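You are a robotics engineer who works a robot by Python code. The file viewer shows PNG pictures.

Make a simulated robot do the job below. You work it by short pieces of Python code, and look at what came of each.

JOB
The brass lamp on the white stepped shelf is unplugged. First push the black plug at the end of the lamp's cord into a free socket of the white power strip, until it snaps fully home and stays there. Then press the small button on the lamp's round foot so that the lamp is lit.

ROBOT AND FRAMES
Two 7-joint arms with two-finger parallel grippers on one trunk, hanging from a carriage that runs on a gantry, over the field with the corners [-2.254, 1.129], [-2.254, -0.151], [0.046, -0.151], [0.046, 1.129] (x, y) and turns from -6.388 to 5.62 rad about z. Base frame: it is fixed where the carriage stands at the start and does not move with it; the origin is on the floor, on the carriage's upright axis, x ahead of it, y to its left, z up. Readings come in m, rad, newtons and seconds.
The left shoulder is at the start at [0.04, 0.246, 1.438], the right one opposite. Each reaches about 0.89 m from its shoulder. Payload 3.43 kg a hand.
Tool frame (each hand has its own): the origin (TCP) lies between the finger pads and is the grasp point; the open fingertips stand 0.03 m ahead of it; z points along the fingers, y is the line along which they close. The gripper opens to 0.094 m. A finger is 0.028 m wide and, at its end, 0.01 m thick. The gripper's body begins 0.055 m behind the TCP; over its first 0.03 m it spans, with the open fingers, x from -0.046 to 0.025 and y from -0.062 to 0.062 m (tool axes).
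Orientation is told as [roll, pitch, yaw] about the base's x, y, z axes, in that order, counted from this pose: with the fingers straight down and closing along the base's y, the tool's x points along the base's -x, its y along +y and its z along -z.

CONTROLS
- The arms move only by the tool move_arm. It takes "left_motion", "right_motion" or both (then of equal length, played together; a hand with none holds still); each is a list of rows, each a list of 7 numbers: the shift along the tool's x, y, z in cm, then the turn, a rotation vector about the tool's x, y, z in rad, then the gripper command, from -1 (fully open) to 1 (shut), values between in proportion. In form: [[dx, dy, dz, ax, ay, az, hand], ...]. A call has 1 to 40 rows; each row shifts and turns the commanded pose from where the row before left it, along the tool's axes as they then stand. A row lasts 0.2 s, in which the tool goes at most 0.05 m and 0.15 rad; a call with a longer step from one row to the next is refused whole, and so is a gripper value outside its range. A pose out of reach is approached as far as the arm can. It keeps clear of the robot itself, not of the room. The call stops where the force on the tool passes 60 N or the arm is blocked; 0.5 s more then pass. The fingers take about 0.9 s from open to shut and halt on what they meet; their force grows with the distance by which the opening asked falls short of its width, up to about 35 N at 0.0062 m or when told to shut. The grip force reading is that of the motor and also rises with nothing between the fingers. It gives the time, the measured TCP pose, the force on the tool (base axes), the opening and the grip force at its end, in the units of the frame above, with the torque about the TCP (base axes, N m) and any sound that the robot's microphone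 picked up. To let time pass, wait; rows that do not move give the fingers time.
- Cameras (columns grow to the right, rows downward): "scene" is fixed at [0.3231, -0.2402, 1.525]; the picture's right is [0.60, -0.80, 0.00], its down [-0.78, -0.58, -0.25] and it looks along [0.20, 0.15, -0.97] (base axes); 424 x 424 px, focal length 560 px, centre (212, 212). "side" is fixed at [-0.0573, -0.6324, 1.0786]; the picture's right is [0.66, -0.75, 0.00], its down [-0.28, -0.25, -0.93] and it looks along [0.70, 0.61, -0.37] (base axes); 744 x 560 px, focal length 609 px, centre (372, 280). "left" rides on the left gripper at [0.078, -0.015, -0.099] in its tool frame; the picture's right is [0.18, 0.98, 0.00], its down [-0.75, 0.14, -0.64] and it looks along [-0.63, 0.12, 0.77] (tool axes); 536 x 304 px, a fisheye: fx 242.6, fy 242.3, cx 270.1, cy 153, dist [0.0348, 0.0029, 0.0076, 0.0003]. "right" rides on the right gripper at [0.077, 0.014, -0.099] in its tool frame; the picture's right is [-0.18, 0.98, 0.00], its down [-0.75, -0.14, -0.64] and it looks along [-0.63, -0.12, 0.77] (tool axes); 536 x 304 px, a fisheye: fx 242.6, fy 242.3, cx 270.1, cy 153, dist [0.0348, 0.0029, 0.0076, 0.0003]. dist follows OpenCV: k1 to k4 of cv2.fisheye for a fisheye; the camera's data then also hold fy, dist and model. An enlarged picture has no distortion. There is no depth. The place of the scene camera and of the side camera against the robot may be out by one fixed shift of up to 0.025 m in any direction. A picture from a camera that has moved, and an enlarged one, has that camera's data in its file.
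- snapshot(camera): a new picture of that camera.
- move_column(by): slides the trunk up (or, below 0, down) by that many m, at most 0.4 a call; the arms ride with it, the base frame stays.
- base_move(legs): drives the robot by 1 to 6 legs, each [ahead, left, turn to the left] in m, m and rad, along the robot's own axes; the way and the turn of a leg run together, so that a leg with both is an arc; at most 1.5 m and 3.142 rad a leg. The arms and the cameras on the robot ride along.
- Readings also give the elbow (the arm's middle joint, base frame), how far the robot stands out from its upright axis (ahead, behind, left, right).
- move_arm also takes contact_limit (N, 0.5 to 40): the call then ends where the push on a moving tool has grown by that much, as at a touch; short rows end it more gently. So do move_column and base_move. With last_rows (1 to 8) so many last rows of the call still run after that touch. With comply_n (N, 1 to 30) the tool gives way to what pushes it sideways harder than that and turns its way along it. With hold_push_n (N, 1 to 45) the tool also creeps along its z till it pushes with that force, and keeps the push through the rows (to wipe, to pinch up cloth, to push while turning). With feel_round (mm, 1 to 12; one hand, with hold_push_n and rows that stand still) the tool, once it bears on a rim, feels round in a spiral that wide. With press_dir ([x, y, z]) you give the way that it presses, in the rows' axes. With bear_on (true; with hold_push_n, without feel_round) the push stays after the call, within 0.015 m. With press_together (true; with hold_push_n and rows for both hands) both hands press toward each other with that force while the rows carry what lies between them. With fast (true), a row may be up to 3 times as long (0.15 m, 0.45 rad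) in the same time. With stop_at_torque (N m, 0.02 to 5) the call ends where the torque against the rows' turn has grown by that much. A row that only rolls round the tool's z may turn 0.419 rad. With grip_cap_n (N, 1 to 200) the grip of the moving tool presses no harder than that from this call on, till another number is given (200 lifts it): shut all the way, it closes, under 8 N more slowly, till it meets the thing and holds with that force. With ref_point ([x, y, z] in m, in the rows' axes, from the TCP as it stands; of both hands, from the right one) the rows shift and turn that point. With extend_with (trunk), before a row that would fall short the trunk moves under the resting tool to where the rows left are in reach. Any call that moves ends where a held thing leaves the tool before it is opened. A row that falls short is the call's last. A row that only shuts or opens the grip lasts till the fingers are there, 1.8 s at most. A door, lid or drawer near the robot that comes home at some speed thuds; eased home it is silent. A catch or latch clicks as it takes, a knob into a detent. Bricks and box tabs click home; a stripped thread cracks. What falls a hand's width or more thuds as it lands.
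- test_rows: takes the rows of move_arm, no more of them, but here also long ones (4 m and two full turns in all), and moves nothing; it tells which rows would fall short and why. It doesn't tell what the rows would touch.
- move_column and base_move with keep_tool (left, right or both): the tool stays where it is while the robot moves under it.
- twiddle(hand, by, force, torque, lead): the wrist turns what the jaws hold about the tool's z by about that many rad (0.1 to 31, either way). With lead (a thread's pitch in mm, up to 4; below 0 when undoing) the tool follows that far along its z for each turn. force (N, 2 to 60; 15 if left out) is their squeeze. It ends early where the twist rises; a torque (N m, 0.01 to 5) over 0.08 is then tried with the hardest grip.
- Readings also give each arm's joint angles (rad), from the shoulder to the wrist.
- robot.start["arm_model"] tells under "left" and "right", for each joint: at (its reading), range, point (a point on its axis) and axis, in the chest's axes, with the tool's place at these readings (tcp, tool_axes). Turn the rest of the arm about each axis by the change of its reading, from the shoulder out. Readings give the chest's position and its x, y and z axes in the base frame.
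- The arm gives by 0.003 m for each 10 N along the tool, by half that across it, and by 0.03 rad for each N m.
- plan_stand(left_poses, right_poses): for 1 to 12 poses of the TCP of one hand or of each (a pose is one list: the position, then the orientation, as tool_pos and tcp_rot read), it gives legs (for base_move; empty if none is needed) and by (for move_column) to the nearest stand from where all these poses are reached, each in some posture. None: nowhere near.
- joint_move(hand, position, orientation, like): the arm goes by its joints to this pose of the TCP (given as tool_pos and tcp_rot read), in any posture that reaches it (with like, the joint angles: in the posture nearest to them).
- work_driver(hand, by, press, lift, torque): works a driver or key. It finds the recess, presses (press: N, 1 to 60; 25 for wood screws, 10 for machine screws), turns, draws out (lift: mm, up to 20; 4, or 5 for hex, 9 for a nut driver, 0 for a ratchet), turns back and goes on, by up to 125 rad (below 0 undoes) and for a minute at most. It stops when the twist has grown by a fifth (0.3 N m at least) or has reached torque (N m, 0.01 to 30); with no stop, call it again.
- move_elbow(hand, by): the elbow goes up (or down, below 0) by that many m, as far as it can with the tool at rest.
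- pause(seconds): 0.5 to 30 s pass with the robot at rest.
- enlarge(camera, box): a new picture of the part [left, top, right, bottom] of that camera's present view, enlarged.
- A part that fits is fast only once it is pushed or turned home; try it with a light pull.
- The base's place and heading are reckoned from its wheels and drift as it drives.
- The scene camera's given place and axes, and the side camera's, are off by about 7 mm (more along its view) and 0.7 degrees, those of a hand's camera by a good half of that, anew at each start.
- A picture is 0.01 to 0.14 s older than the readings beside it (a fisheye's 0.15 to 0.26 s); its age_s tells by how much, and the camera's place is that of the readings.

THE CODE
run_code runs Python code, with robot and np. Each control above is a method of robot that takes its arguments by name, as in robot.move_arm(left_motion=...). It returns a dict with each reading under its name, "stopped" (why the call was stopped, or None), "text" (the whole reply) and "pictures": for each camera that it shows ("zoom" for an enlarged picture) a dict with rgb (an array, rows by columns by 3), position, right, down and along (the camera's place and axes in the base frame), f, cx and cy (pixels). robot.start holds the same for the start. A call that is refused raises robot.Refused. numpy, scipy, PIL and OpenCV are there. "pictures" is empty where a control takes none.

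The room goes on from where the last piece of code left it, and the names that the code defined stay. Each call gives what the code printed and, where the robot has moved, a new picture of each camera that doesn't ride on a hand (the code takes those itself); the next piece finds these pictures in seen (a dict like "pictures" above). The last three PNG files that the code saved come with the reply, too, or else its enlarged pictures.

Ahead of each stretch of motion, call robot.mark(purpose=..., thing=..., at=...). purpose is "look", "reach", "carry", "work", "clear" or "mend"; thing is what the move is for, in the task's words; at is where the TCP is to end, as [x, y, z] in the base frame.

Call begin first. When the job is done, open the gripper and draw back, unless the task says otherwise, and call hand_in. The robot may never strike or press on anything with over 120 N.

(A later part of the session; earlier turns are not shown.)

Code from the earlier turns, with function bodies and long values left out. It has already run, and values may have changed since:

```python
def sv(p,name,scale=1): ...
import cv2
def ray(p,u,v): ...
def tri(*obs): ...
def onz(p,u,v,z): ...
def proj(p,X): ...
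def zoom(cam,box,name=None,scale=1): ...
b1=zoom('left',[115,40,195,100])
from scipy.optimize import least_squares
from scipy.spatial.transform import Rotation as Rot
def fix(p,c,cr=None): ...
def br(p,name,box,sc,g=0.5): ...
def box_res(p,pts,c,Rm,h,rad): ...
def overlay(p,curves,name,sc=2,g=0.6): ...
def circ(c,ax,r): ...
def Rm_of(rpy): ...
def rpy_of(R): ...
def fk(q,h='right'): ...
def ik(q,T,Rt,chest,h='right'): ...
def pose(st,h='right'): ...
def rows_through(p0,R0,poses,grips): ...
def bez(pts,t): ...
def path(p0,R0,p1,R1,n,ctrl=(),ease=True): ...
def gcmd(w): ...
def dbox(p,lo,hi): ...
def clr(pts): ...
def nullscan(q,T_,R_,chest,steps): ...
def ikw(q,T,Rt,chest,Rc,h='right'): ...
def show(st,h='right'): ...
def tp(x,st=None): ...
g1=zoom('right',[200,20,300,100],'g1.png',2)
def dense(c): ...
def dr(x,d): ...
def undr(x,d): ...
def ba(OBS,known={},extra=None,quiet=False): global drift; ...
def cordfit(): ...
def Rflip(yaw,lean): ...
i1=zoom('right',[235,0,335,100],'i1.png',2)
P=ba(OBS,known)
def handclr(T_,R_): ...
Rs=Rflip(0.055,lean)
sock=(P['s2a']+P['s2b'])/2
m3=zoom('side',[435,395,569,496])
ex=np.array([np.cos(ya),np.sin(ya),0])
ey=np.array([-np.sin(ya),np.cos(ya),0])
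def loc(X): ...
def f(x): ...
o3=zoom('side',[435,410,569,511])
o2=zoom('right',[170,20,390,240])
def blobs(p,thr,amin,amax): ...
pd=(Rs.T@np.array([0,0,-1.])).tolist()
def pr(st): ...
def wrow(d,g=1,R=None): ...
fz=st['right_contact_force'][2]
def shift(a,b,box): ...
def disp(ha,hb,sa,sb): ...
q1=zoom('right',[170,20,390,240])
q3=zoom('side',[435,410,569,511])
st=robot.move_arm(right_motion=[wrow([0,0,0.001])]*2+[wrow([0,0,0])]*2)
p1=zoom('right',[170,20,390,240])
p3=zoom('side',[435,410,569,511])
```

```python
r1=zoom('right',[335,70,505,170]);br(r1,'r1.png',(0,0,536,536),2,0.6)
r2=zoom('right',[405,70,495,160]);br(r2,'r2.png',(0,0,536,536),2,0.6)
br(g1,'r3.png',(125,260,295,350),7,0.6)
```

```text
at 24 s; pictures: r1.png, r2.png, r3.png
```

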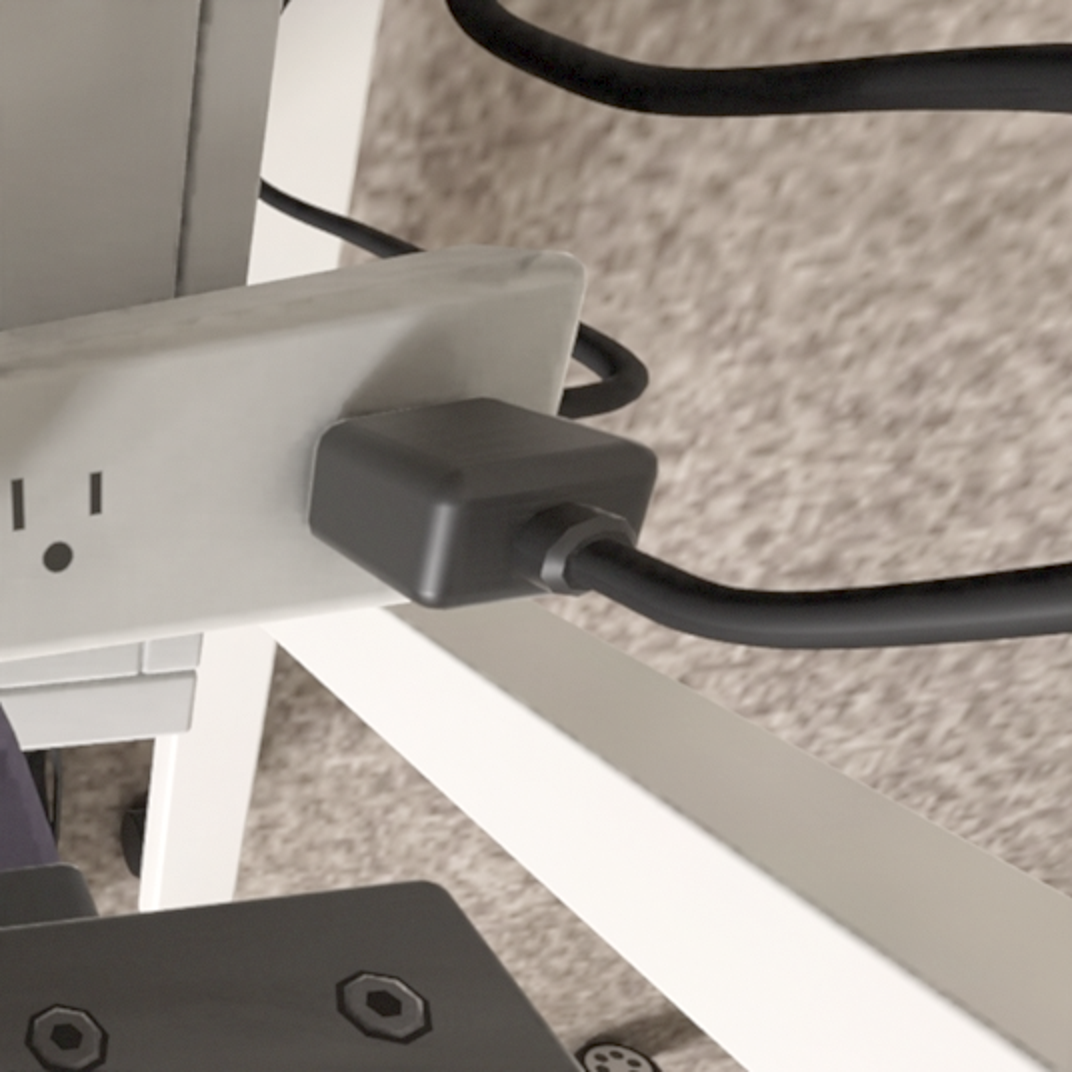

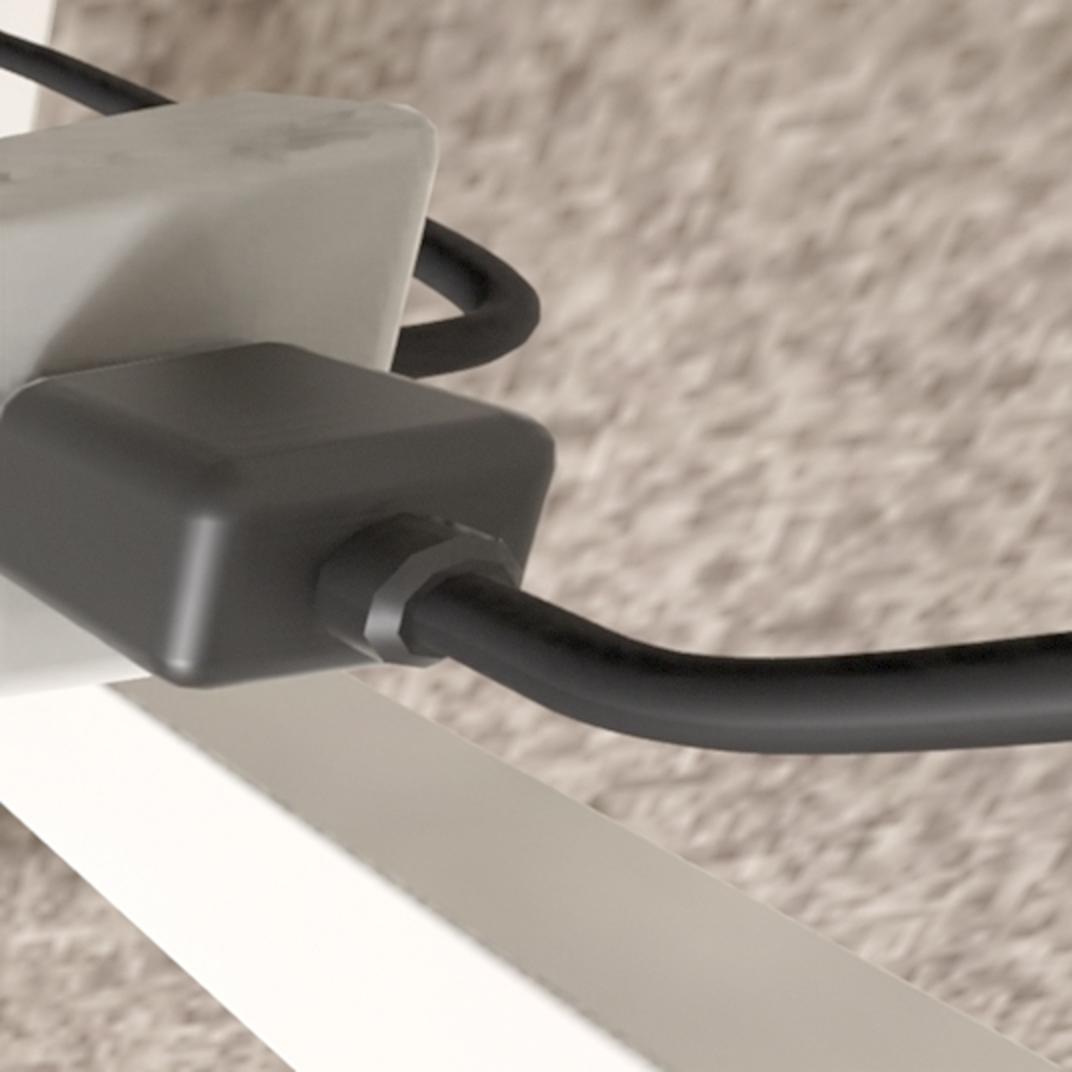

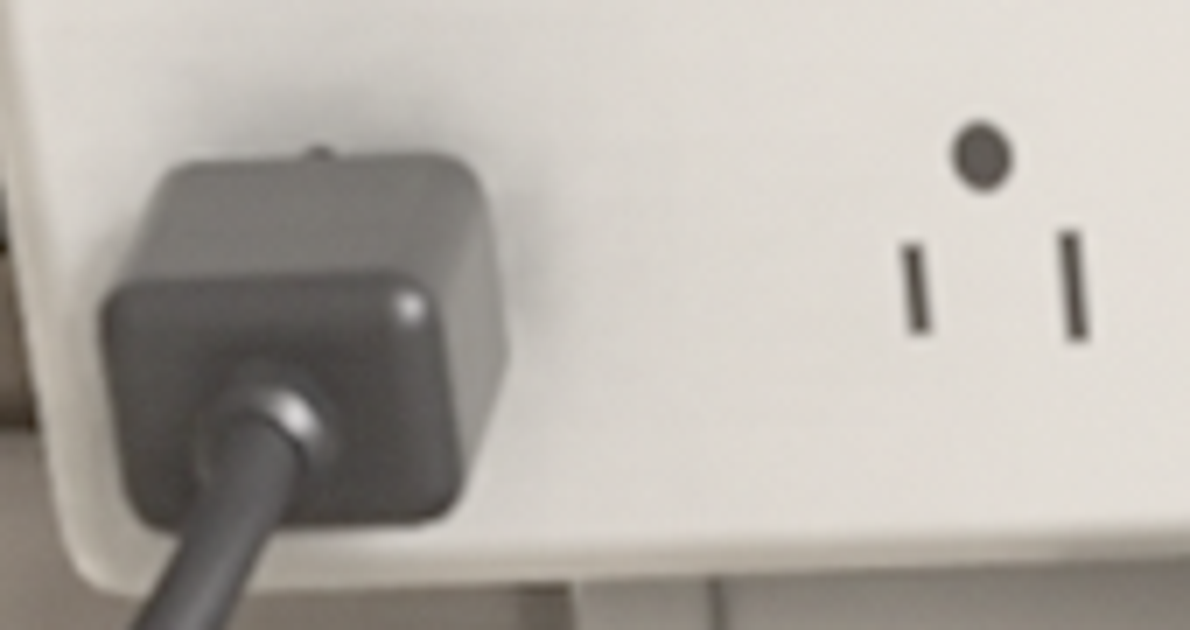

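```python
def anchored(p,c,uv,X):
    q=fix(p,c);q['position']=q['position']+(X-onz(q,*uv,X[2]));return q
g3=P['g3']
V=[(anchored(r1,'right',(58.5/2,556.5/2),g3),np.array([(380,412),(440,403),(485,398),(530,409),(600,431),(645,447),(658,468),(645,515),(500,601),(435,608),(380,582),(340,553),(310,525),(312,480),(320,438),(340,421)])/2),
(anchored(g1,'right',(982/7+125,156/7+260),g3),np.array([(240,161),(400,154),(470,163),(496,250),(510,350),(485,440),(455,510),(380,526),(155,528),(115,450),(100,320),(140,220),(175,168)])/7+[125,260]),
(anchored(i1,'right',(633.5/2,569/2),g3),np.array([(722,410),(755,373),(790,344),(846,397),(810,437),(772,470),(745,448)])/2),
(anchored(b1,'left',(253.7,255),g3),np.array([(136,237),(160,238),(179,242),(184,256),(187,271),(170,285),(156,291),(108,256),(120,245)]))]
def f3(x):
    Rm=Rot.from_euler('z',x[3]).as_matrix()
    return np.concatenate([box_res(p,s,x[:3],Rm,x[4:7],0.004)/0.0002 for p,s in V])
s=least_squares(f3,[0.609,-0.393,0.48,0.057,0.0094,0.0127,0.017],x_scale=0.01);print(s.x,loc(s.x[:3]),np.abs(s.fun).max())
r4=zoom('left',[60,60,260,260]);print(proj(fix(robot.snapshot(camera='left')['pictures']['left'],'left'),sock))
```

```text
[ 0.6092 -0.393   0.4812  0.0668  0.0092  0.0127  0.0169] [ -3.6 -99.8  15.9] 7.010274799467771
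[ 14.6892 111.5418]
at 24 s; pictures: 083_zoom.png
```

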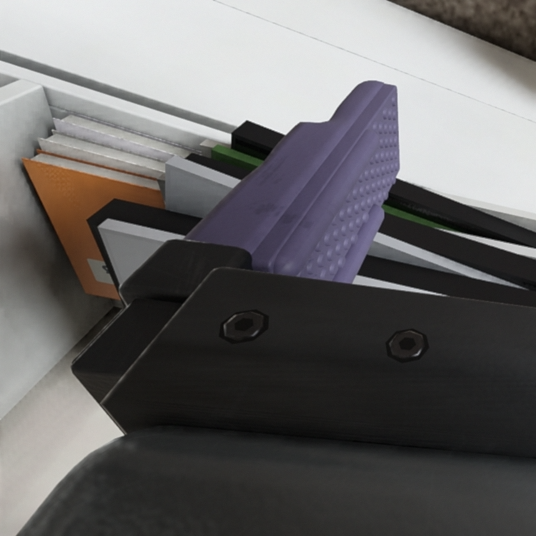

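```python
def offset():
    h=zoom('right',[170,20,390,240]);sd=zoom('side',[435,410,569,511])
    d=disp(o2,h,o3,sd);v=d[0]
    print('plug rel. slots (mm)',np.round([-2.7+v@ex,-0.4+v@ey,v[2]+0.35],2),d[1],'strip shift px',shift(o3,sd,(50,210,150,330)),'in hand px',shift(o2,h,(225,270,275,300)))
    return h,sd,np.array([-2.7+v@ex,-0.4+v@ey,v[2]+0.35])
c=-0.0007*ex+0.0008*ey
robot.mark(purpose='mend',thing='black plug',at=[0.5995,-0.293,0.505])
rows=[wrow(c/3+[0,0,z]) for z in (0.005,0.006,0.003)]+[wrow([0,0,-z]) for z in (0.003,0.005,0.004,0.0025)]
st=robot.move_arm(right_motion=rows);pr(st)
h,sd,off=offset()
```

```text
t: 25.9
right_tool_pos: [0.5981, -0.292, 0.5049]
right_tcp_rot: [-0.003, 0.171, -3.084]
right_contact_force: [0.2, -0.7, -0.5]
right_wrist_torque: [-0.01, 0.03, 0.02]
right_finger_gap: 0.0251
right_grasp_force: 35.2
right_joint angles: [1.077, 0.899, -1.663, 1.159, -0.845, -0.152, -1.201]
right_elbow: [0.3365, -0.3952, 0.9226]
plug rel. slots (mm) [-5.36  0.34  3.37] [ 1.1  -0.02  1.07 -0.65 -0.09  0.02] strip shift px [ 0.1872 -0.1192] in hand px [-0.0384 -0.1127]
at 26 s; pictures: scene, side, 086_zoom.png, 087_zoom.png
```

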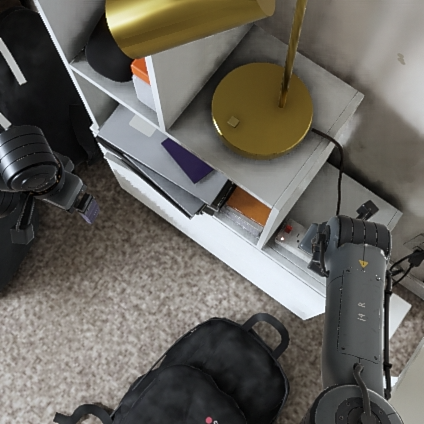

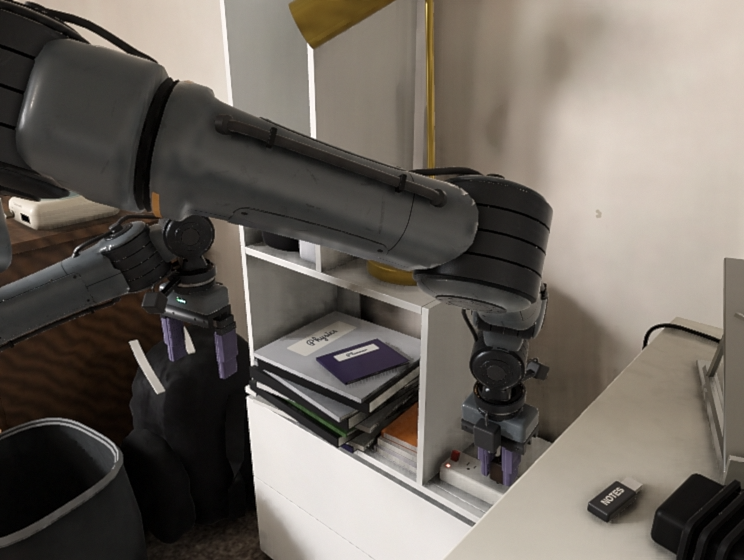

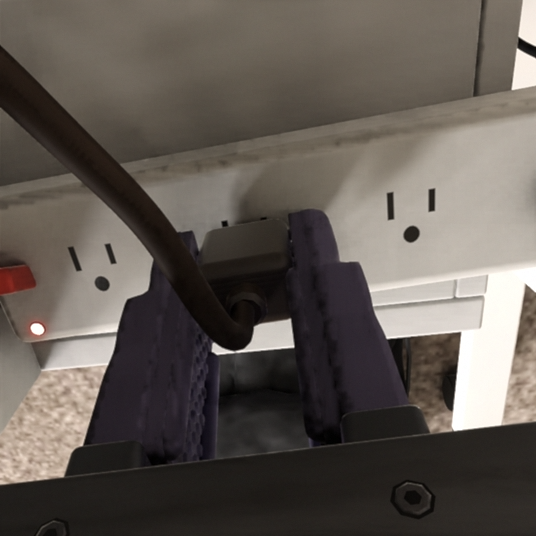

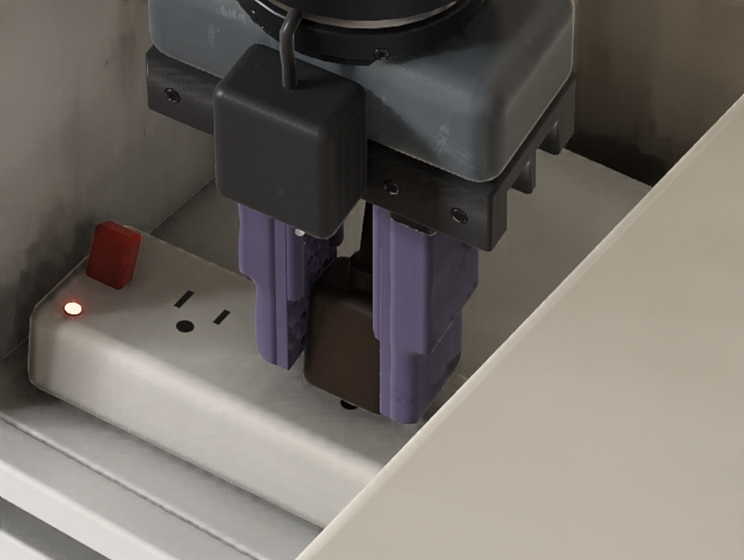

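```python
c=0.0013*ex-0.0002*ey
robot.mark(purpose='work',thing='black plug',at=[0.5993,-0.293,0.503])
st=robot.move_arm(right_motion=[wrow(c+[0,0,-0.0012]),wrow([0,0,-0.0015]),wrow([0,0,-0.001])]);pr(st)
h,sd,off=offset()
if abs(off[0]+3.6)<0.7 and abs(off[1])<0.7:
    st=robot.move_arm(right_motion=[[0,0,0,0,0,0,1]]*8,hold_push_n=38,press_dir=pd);pr(st)
    h,sd,off=offset()
br(h,'m1.png',(0,0,536,536),2,0.8);br(sd,'m3.png',(0,0,744,560),2,0.7)
```

```text
t: 26.7
right_tool_pos: [0.5995, -0.2932, 0.5031]
right_tcp_rot: [-0.003, 0.173, -3.084]
right_contact_force: [-1.8, 0.2, 3.1]
right_wrist_torque: [0.0, 0.05, -0.05]
right_finger_gap: 0.0251
right_grasp_force: 34.4
right_joint angles: [1.073, 0.894, -1.665, 1.147, -0.841, -0.148, -1.204]
right_elbow: [0.3359, -0.3934, 0.9246]
plug rel. slots (mm) [-3.24 -0.12  0.39] [-0.32 -0.07 -0.27 -0.25 -0.07  0.47] strip shift px [ 0.1762 -0.1161] in hand px [-0.1426 -0.107 ]
t: 28.6
right_tool_pos: [0.6022, -0.2937, 0.503]
right_tcp_rot: [-0.003, 0.179, -3.084]
right_contact_force: [-8.2, 1.2, 32.4]
right_mean force: [-10.04, 1.57, 32.46]
right_wrist_torque: [0.0, 0.05, -0.01]
right_finger_gap: 0.0251
right_grasp_force: 35.2
right_joint angles: [1.068, 0.89, -1.662, 1.14, -0.834, -0.147, -1.208]
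right_elbow: [0.3349, -0.392, 0.9213]
plug rel. slots (mm) [-0.9  -0.41 -0.53] [-0.49 -0.16 -0.34 -0.28 -0.21  0.6 ] strip shift px [ 0.4571 -0.3305] in hand px [-0.2265  1.2949]
at 29 s; pictures: scene, side, m1.png, m3.png
```

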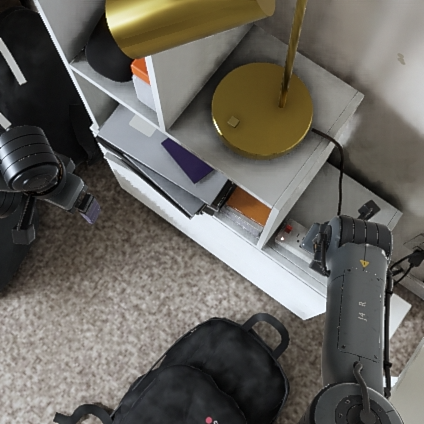

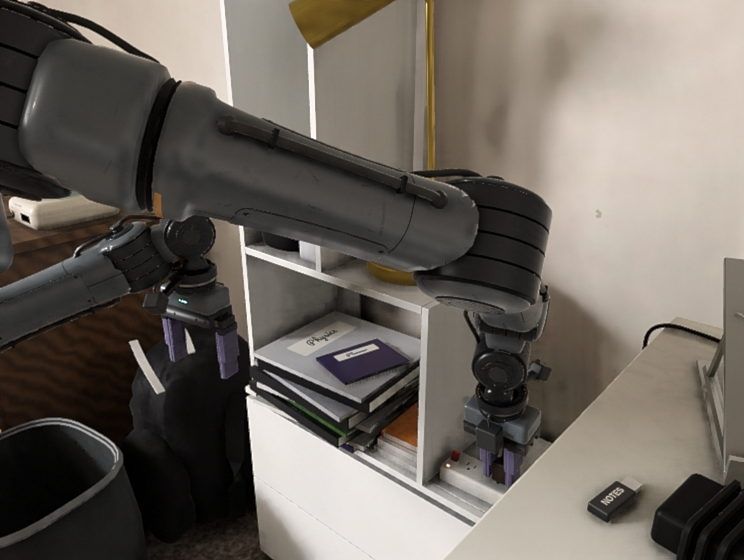

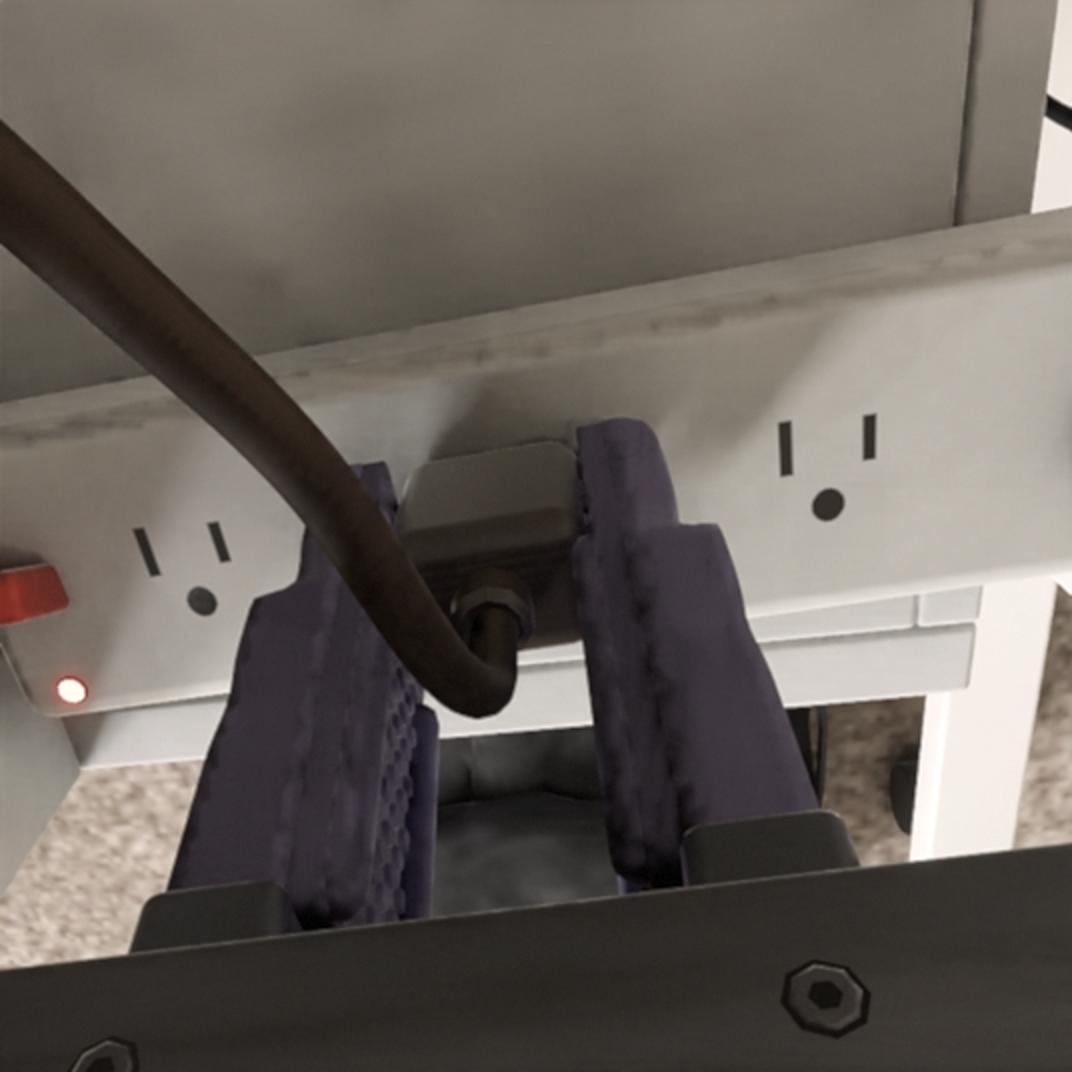

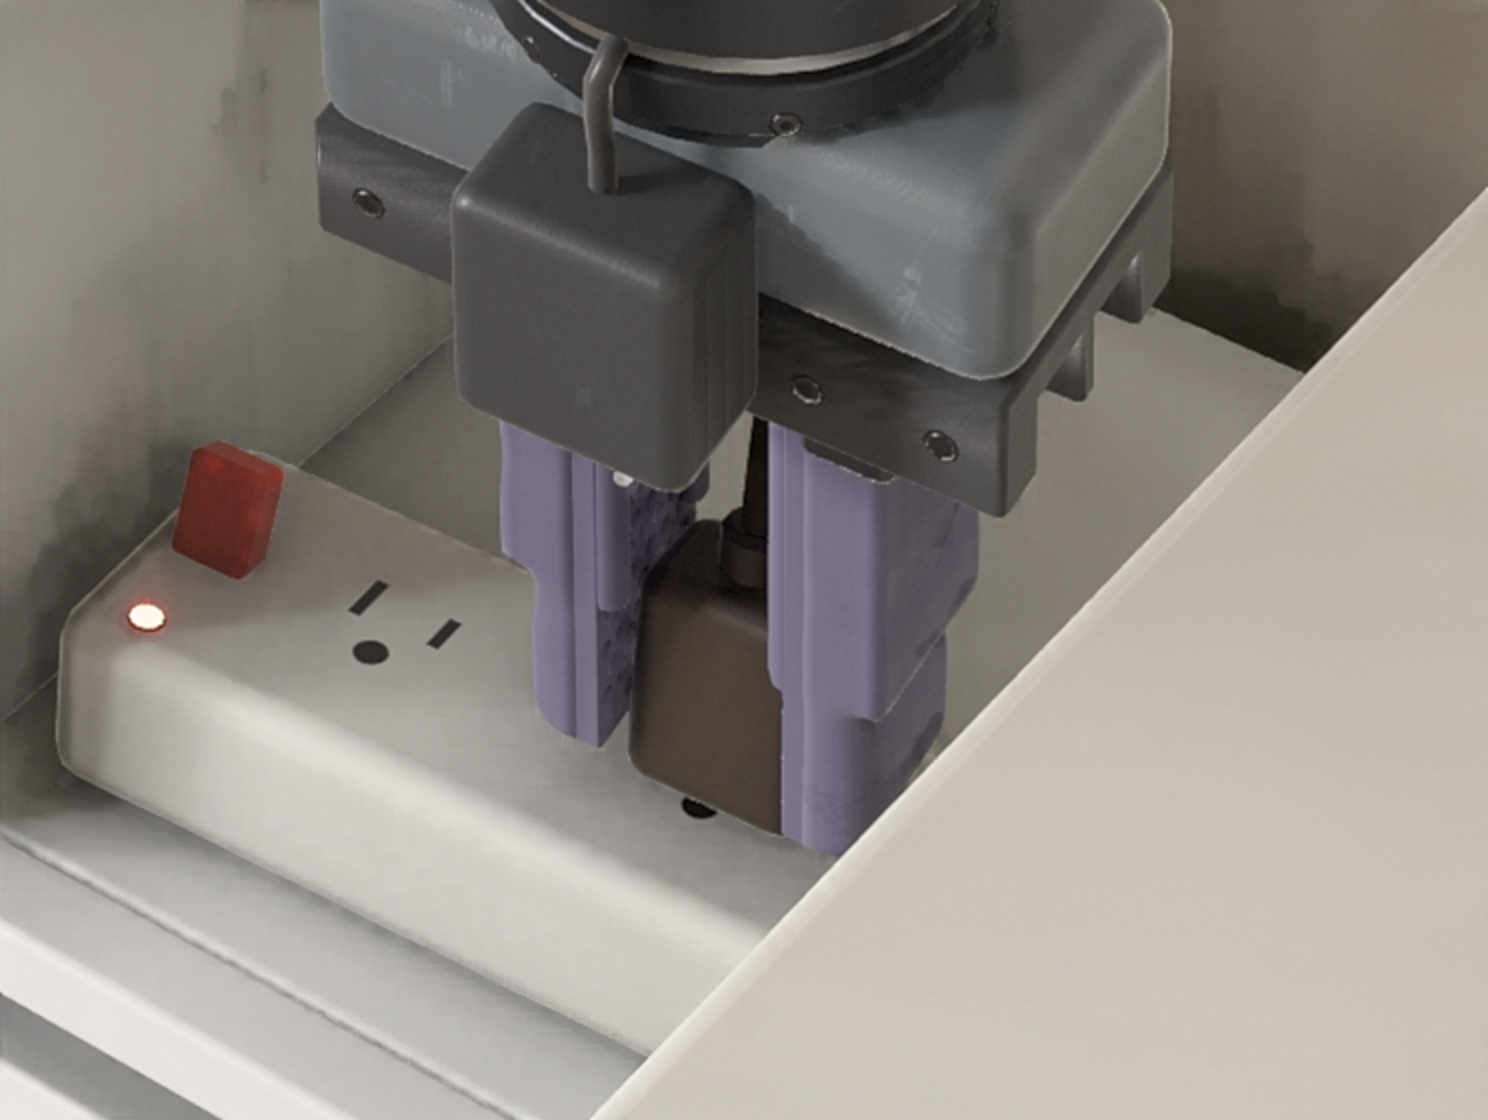

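```python
robot.mark(purpose='work',thing='black plug',at=[0.5995,-0.2932,0.503])
st=robot.move_arm(right_motion=[wrow([0,0,0.003])]*2);print(st['right_contact_force'],st['right_tool_pos'])
d=max(st['right_contact_force'][2]-1,0)/2930
st=robot.move_arm(right_motion=[wrow([0,0,d/2])]*2+[wrow([0,0,0])]*2);pr(st);print(d)
h,sd,off=offset()
```

```text
[-4.1, 1.6, 21.0] [0.6025, -0.2937, 0.5031]
t: 30.2
right_tool_pos: [0.5996, -0.2929, 0.5036]
right_tcp_rot: [-0.002, 0.176, -3.084]
right_contact_force: [0.5, 1.1, 1.8]
right_mean force: [0.84, 0.15, 1.73]
right_wrist_torque: [-0.02, -0.02, -0.01]
right_finger_gap: 0.0251
right_grasp_force: 35.0
right_joint angles: [1.07, 0.894, -1.66, 1.147, -0.84, -0.152, -1.206]
right_elbow: [0.3346, -0.3946, 0.9219]
0.006825938566552901
plug rel. slots (mm) [-2.25  0.32 -0.68] [ 0.82 -0.06  0.84 -0.56 -0.14  0.11] strip shift px [ 0.5232 -0.4194] in hand px [-0.1449  1.3968]
at 30 s; pictures: scene, side, 098_zoom.png, 099_zoom.png
```

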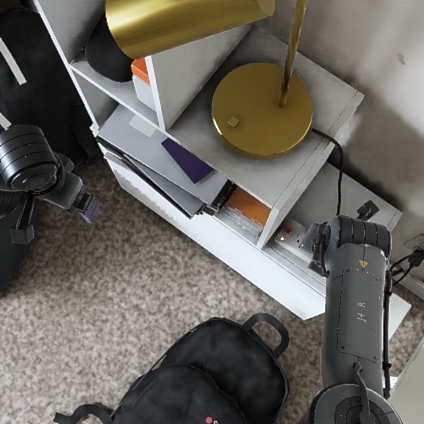

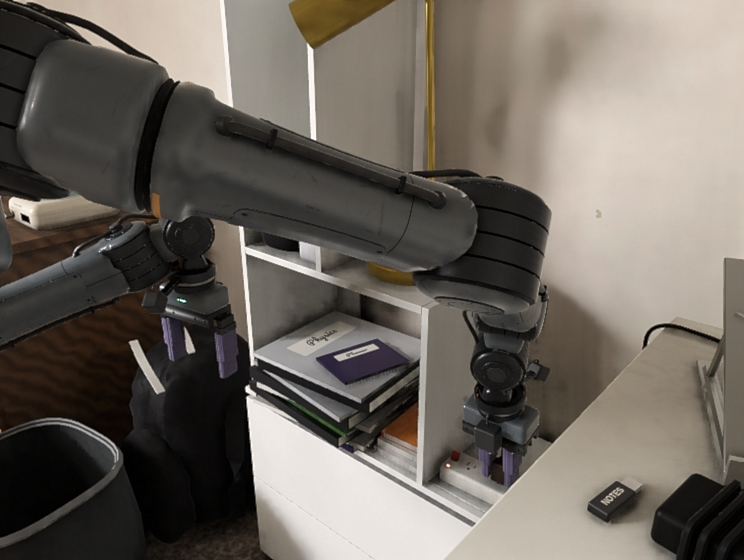

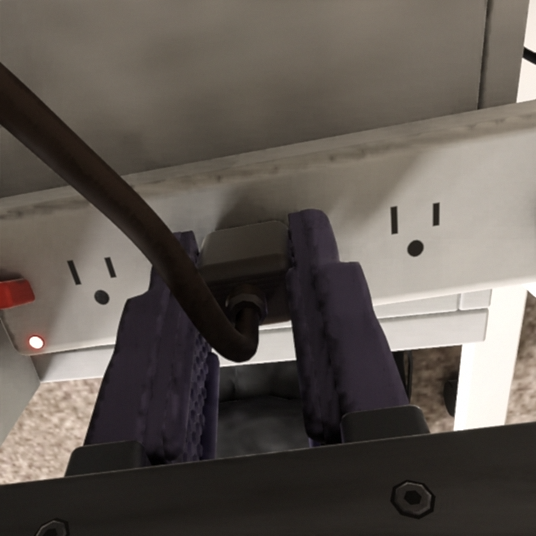

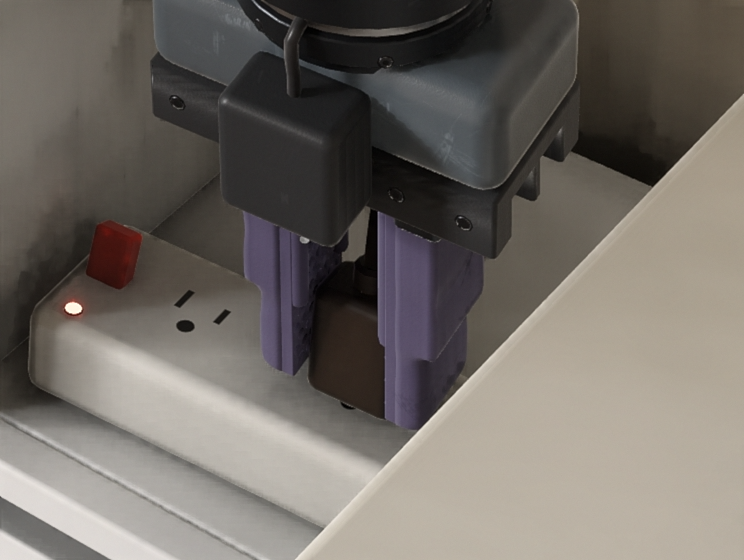

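```python
u1=zoom('right',[253,122,293,162]);br(u1,'u1.png',(0,0,536,536),2,0.5)
u2=zoom('right',[426,106,456,136]);br(u2,'u2.png',(0,0,536,536),2,0.5)
br(m3,'u3.png',(290,340,490,480),6,0.6)
```

```text
at 30 s; pictures: u1.png, u2.png, u3.png
```

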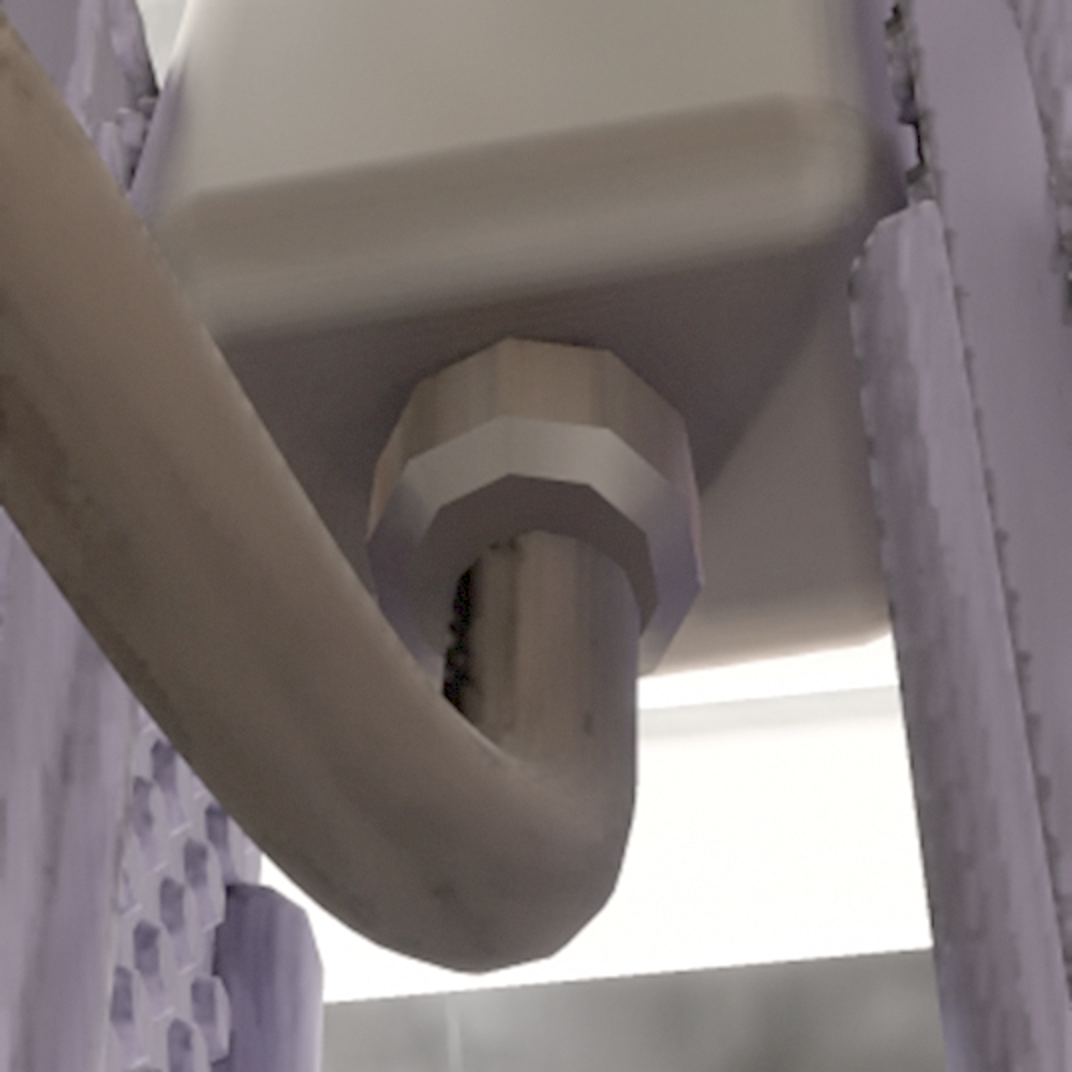

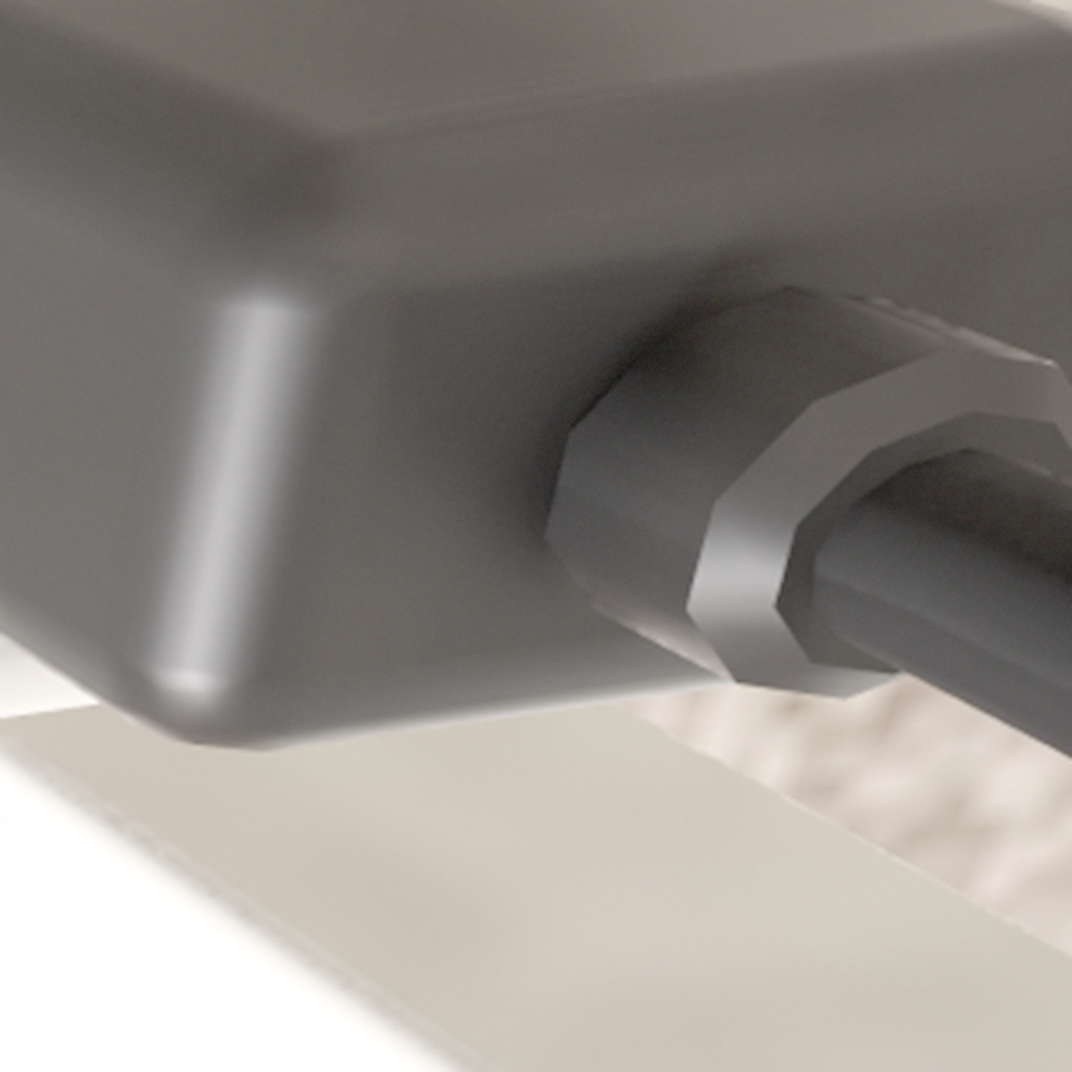

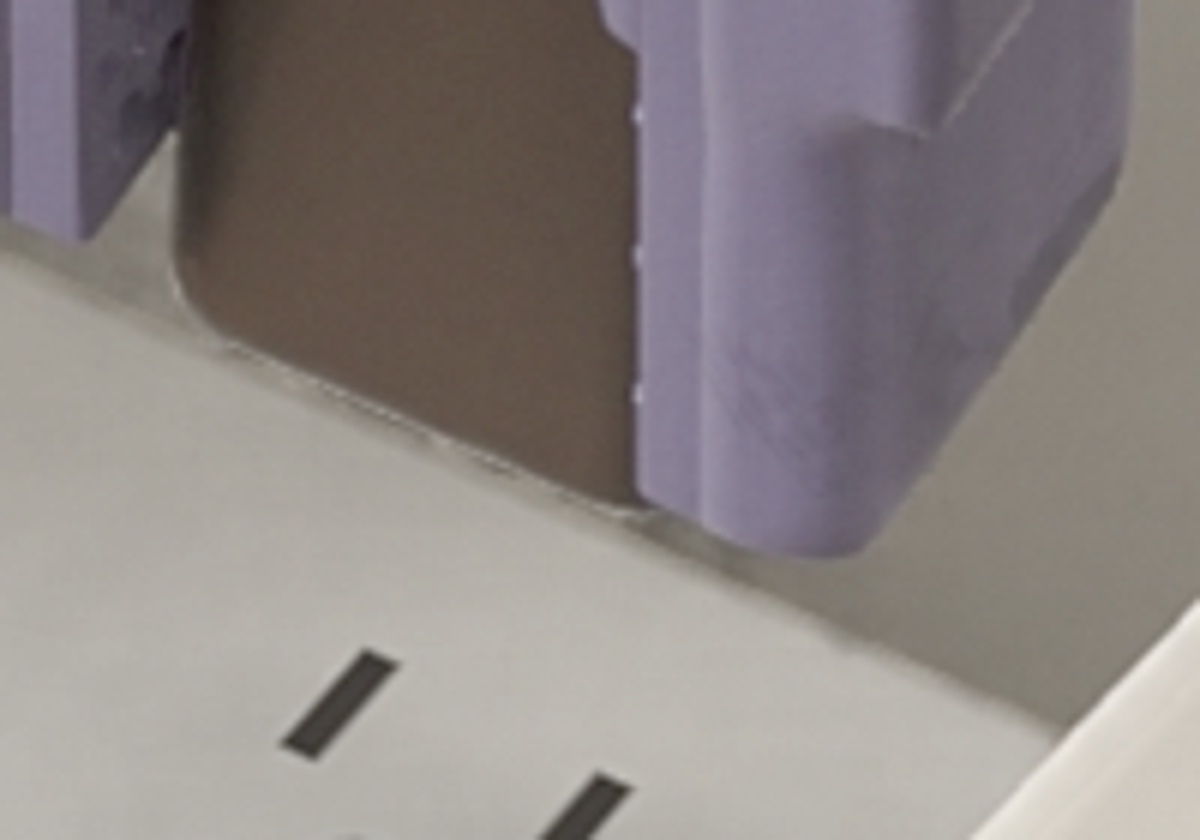

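```python
robot.mark(purpose='work',thing='black plug',at=[0.5995,-0.2932,0.502])
tot=np.zeros(3)
def step(d):
    global st,tot
    st=robot.move_arm(right_motion=[wrow(np.array(d)/2)]*2);tot=tot+d
    print(np.round(np.array(d)*1000,1),st['right_contact_force'],st['right_tool_pos'],st['stopped'],[l for l in st['text'].split('\n') if not l.startswith(('left','right','chest','stands','trunk','robot x','t:'))])
    return np.array(st['right_contact_force'])
F=step([-0.002,0.0002,-0.008])
for goal in (38,50):
    dz=np.clip((goal-F[2])/2600,0,0.008)
    F=step([-0.25*dz+np.clip(F[0]/5000,-0.001,0.001),np.clip(F[1]/5000,-0.0005,0.0005),-dz])
    if st['stopped']:break
h,sd,off=offset()
```

```text
[-2.   0.2 -8. ] [-3.5, 1.7, 22.0] [0.5995, -0.293, 0.5033] None []
[-2.2  0.3 -6.2] [-5.1, 2.7, 34.4] [0.5996, -0.2932, 0.5032] None []
[-2.5  0.5 -6. ] [-7.0, 2.6, 46.2] [0.601, -0.2937, 0.5011] None []
plug rel. slots (mm) [-2.1   0.18 -2.95] [ 0.28 -0.18  0.45 -0.51 -0.33  0.38] strip shift px [ 0.7043 -0.4638] in hand px [-1.4225  5.6357]
at 32 s; pictures: scene, side, 106_zoom.png, 107_zoom.png
```

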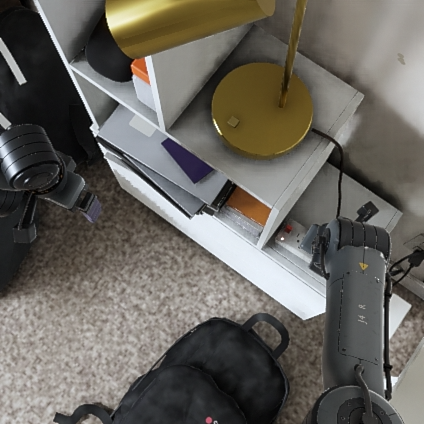

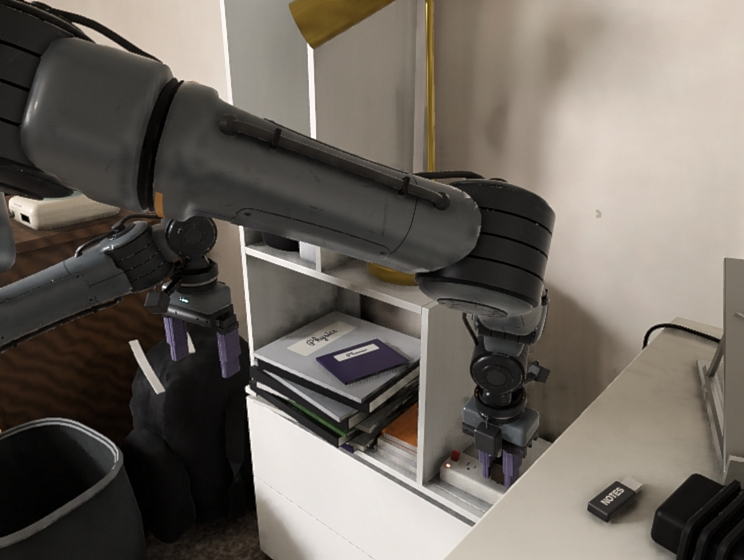

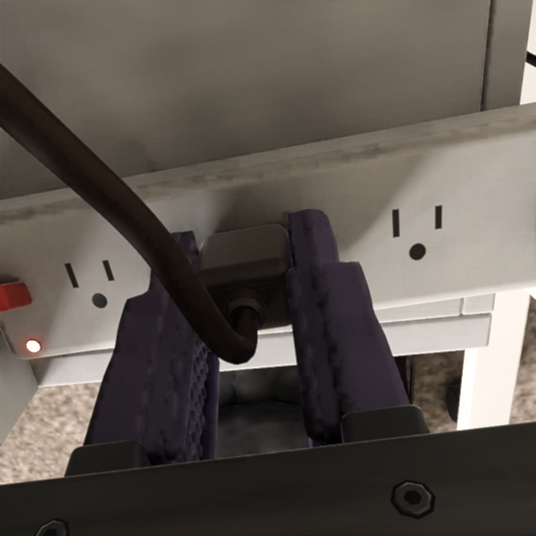

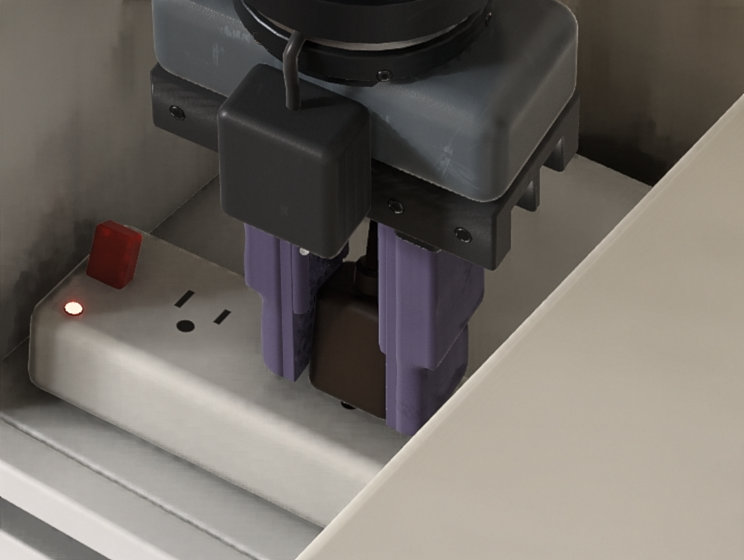

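```python
robot.mark(purpose='work',thing='black plug',at=[0.6,-0.2932,0.502])
F=step([0.0058,-0.0009,0.016])
F=step([0.0009,-0.0001,max(F[2],0)/2700+0.0015])
st=robot.pause(seconds=0.5);pr(st)
h,sd,off=offset()
```

```text
[ 5.8 -0.9 16. ] [2.3, -0.8, 6.1] [0.6011, -0.2937, 0.5015] None []
[ 0.9 -0.1  3.8] [0.1, 0.5, -0.7] [0.5983, -0.2931, 0.5014] None []
t: 34.1
right_tool_pos: [0.5985, -0.2929, 0.5015]
right_tcp_rot: [-0.002, 0.172, -3.084]
right_contact_force: [-0.5, -0.7, -0.7]
right_mean force: [0.1, 0.14, -0.49]
right_wrist_torque: [0.0, 0.02, 0.02]
right_finger_gap: 0.025
right_grasp_force: 34.9
right_joint angles: [1.065, 0.892, -1.656, 1.143, -0.84, -0.152, -1.21]
right_elbow: [0.3345, -0.395, 0.9217]
plug rel. slots (mm) [-4.2   0.48 -2.38] [ 0.33  0.07  0.19 -0.29  0.15  0.11] strip shift px [ 0.6889 -0.5817] in hand px [-0.3521  5.8442]
at 34 s; pictures: scene, side, 112_zoom.png, 113_zoom.png
```

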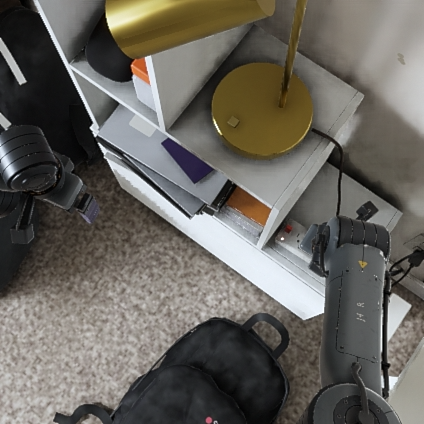

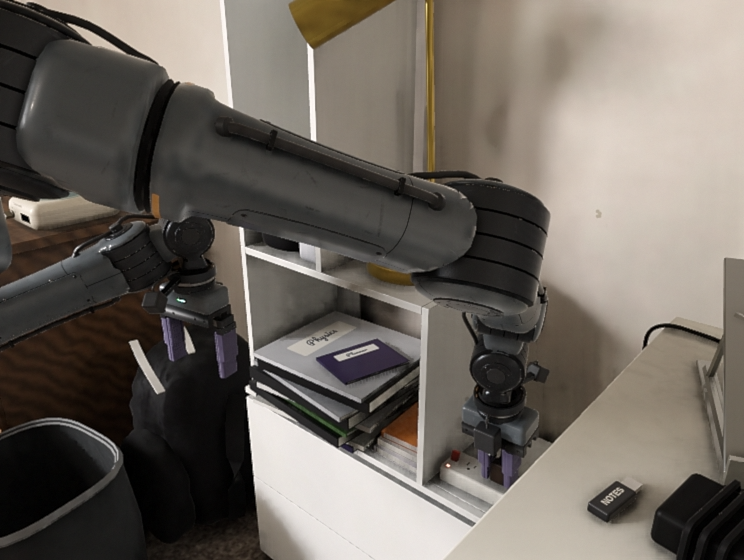

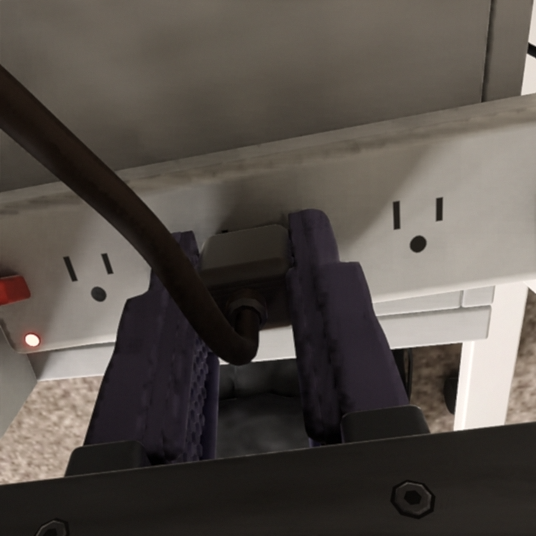

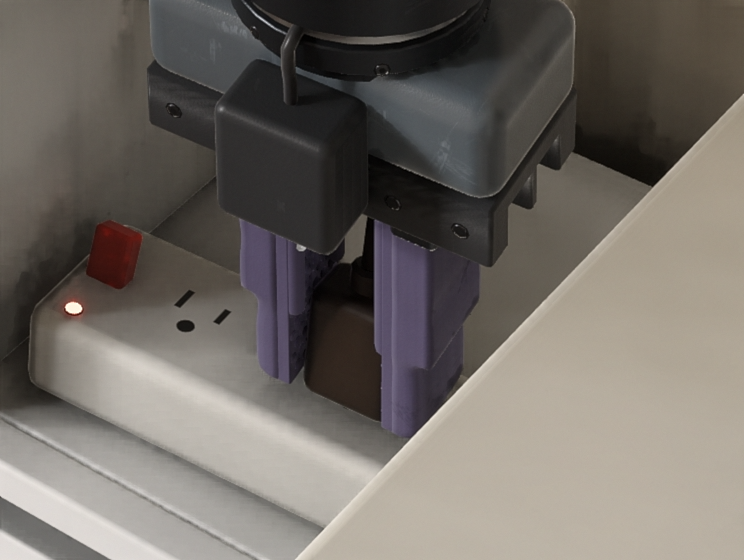

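```python
robot.mark(purpose='work',thing='black plug',at=[0.5995,-0.2932,0.5055])
F=step([0,0,0.004])
st=robot.pause(seconds=1.5);pr(st)
h,sd,off=offset()
```

```text
[0. 0. 4.] [-0.2, 0.0, -0.6] [0.6003, -0.294, 0.5051] None []
t: 36.3
right_tool_pos: [0.6002, -0.2938, 0.5048]
right_tcp_rot: [-0.002, 0.172, -3.084]
right_contact_force: [-0.8, -1.1, -0.8]
right_mean force: [-0.07, -0.22, -0.66]
right_wrist_torque: [-0.03, 0.03, 0.0]
right_finger_gap: 0.025
right_grasp_force: 35.0
right_joint angles: [1.068, 0.899, -1.653, 1.155, -0.846, -0.155, -1.206]
right_elbow: [0.3333, -0.3928, 0.9207]
plug rel. slots (mm) [-4.46  0.29  1.54] [-0.08 -0.   -0.14 -0.35  0.06  0.42] strip shift px [ 0.676  -0.5723] in hand px [-0.2005  5.86  ]
at 36 s; pictures: scene, side, 117_zoom.png, 118_zoom.png
```

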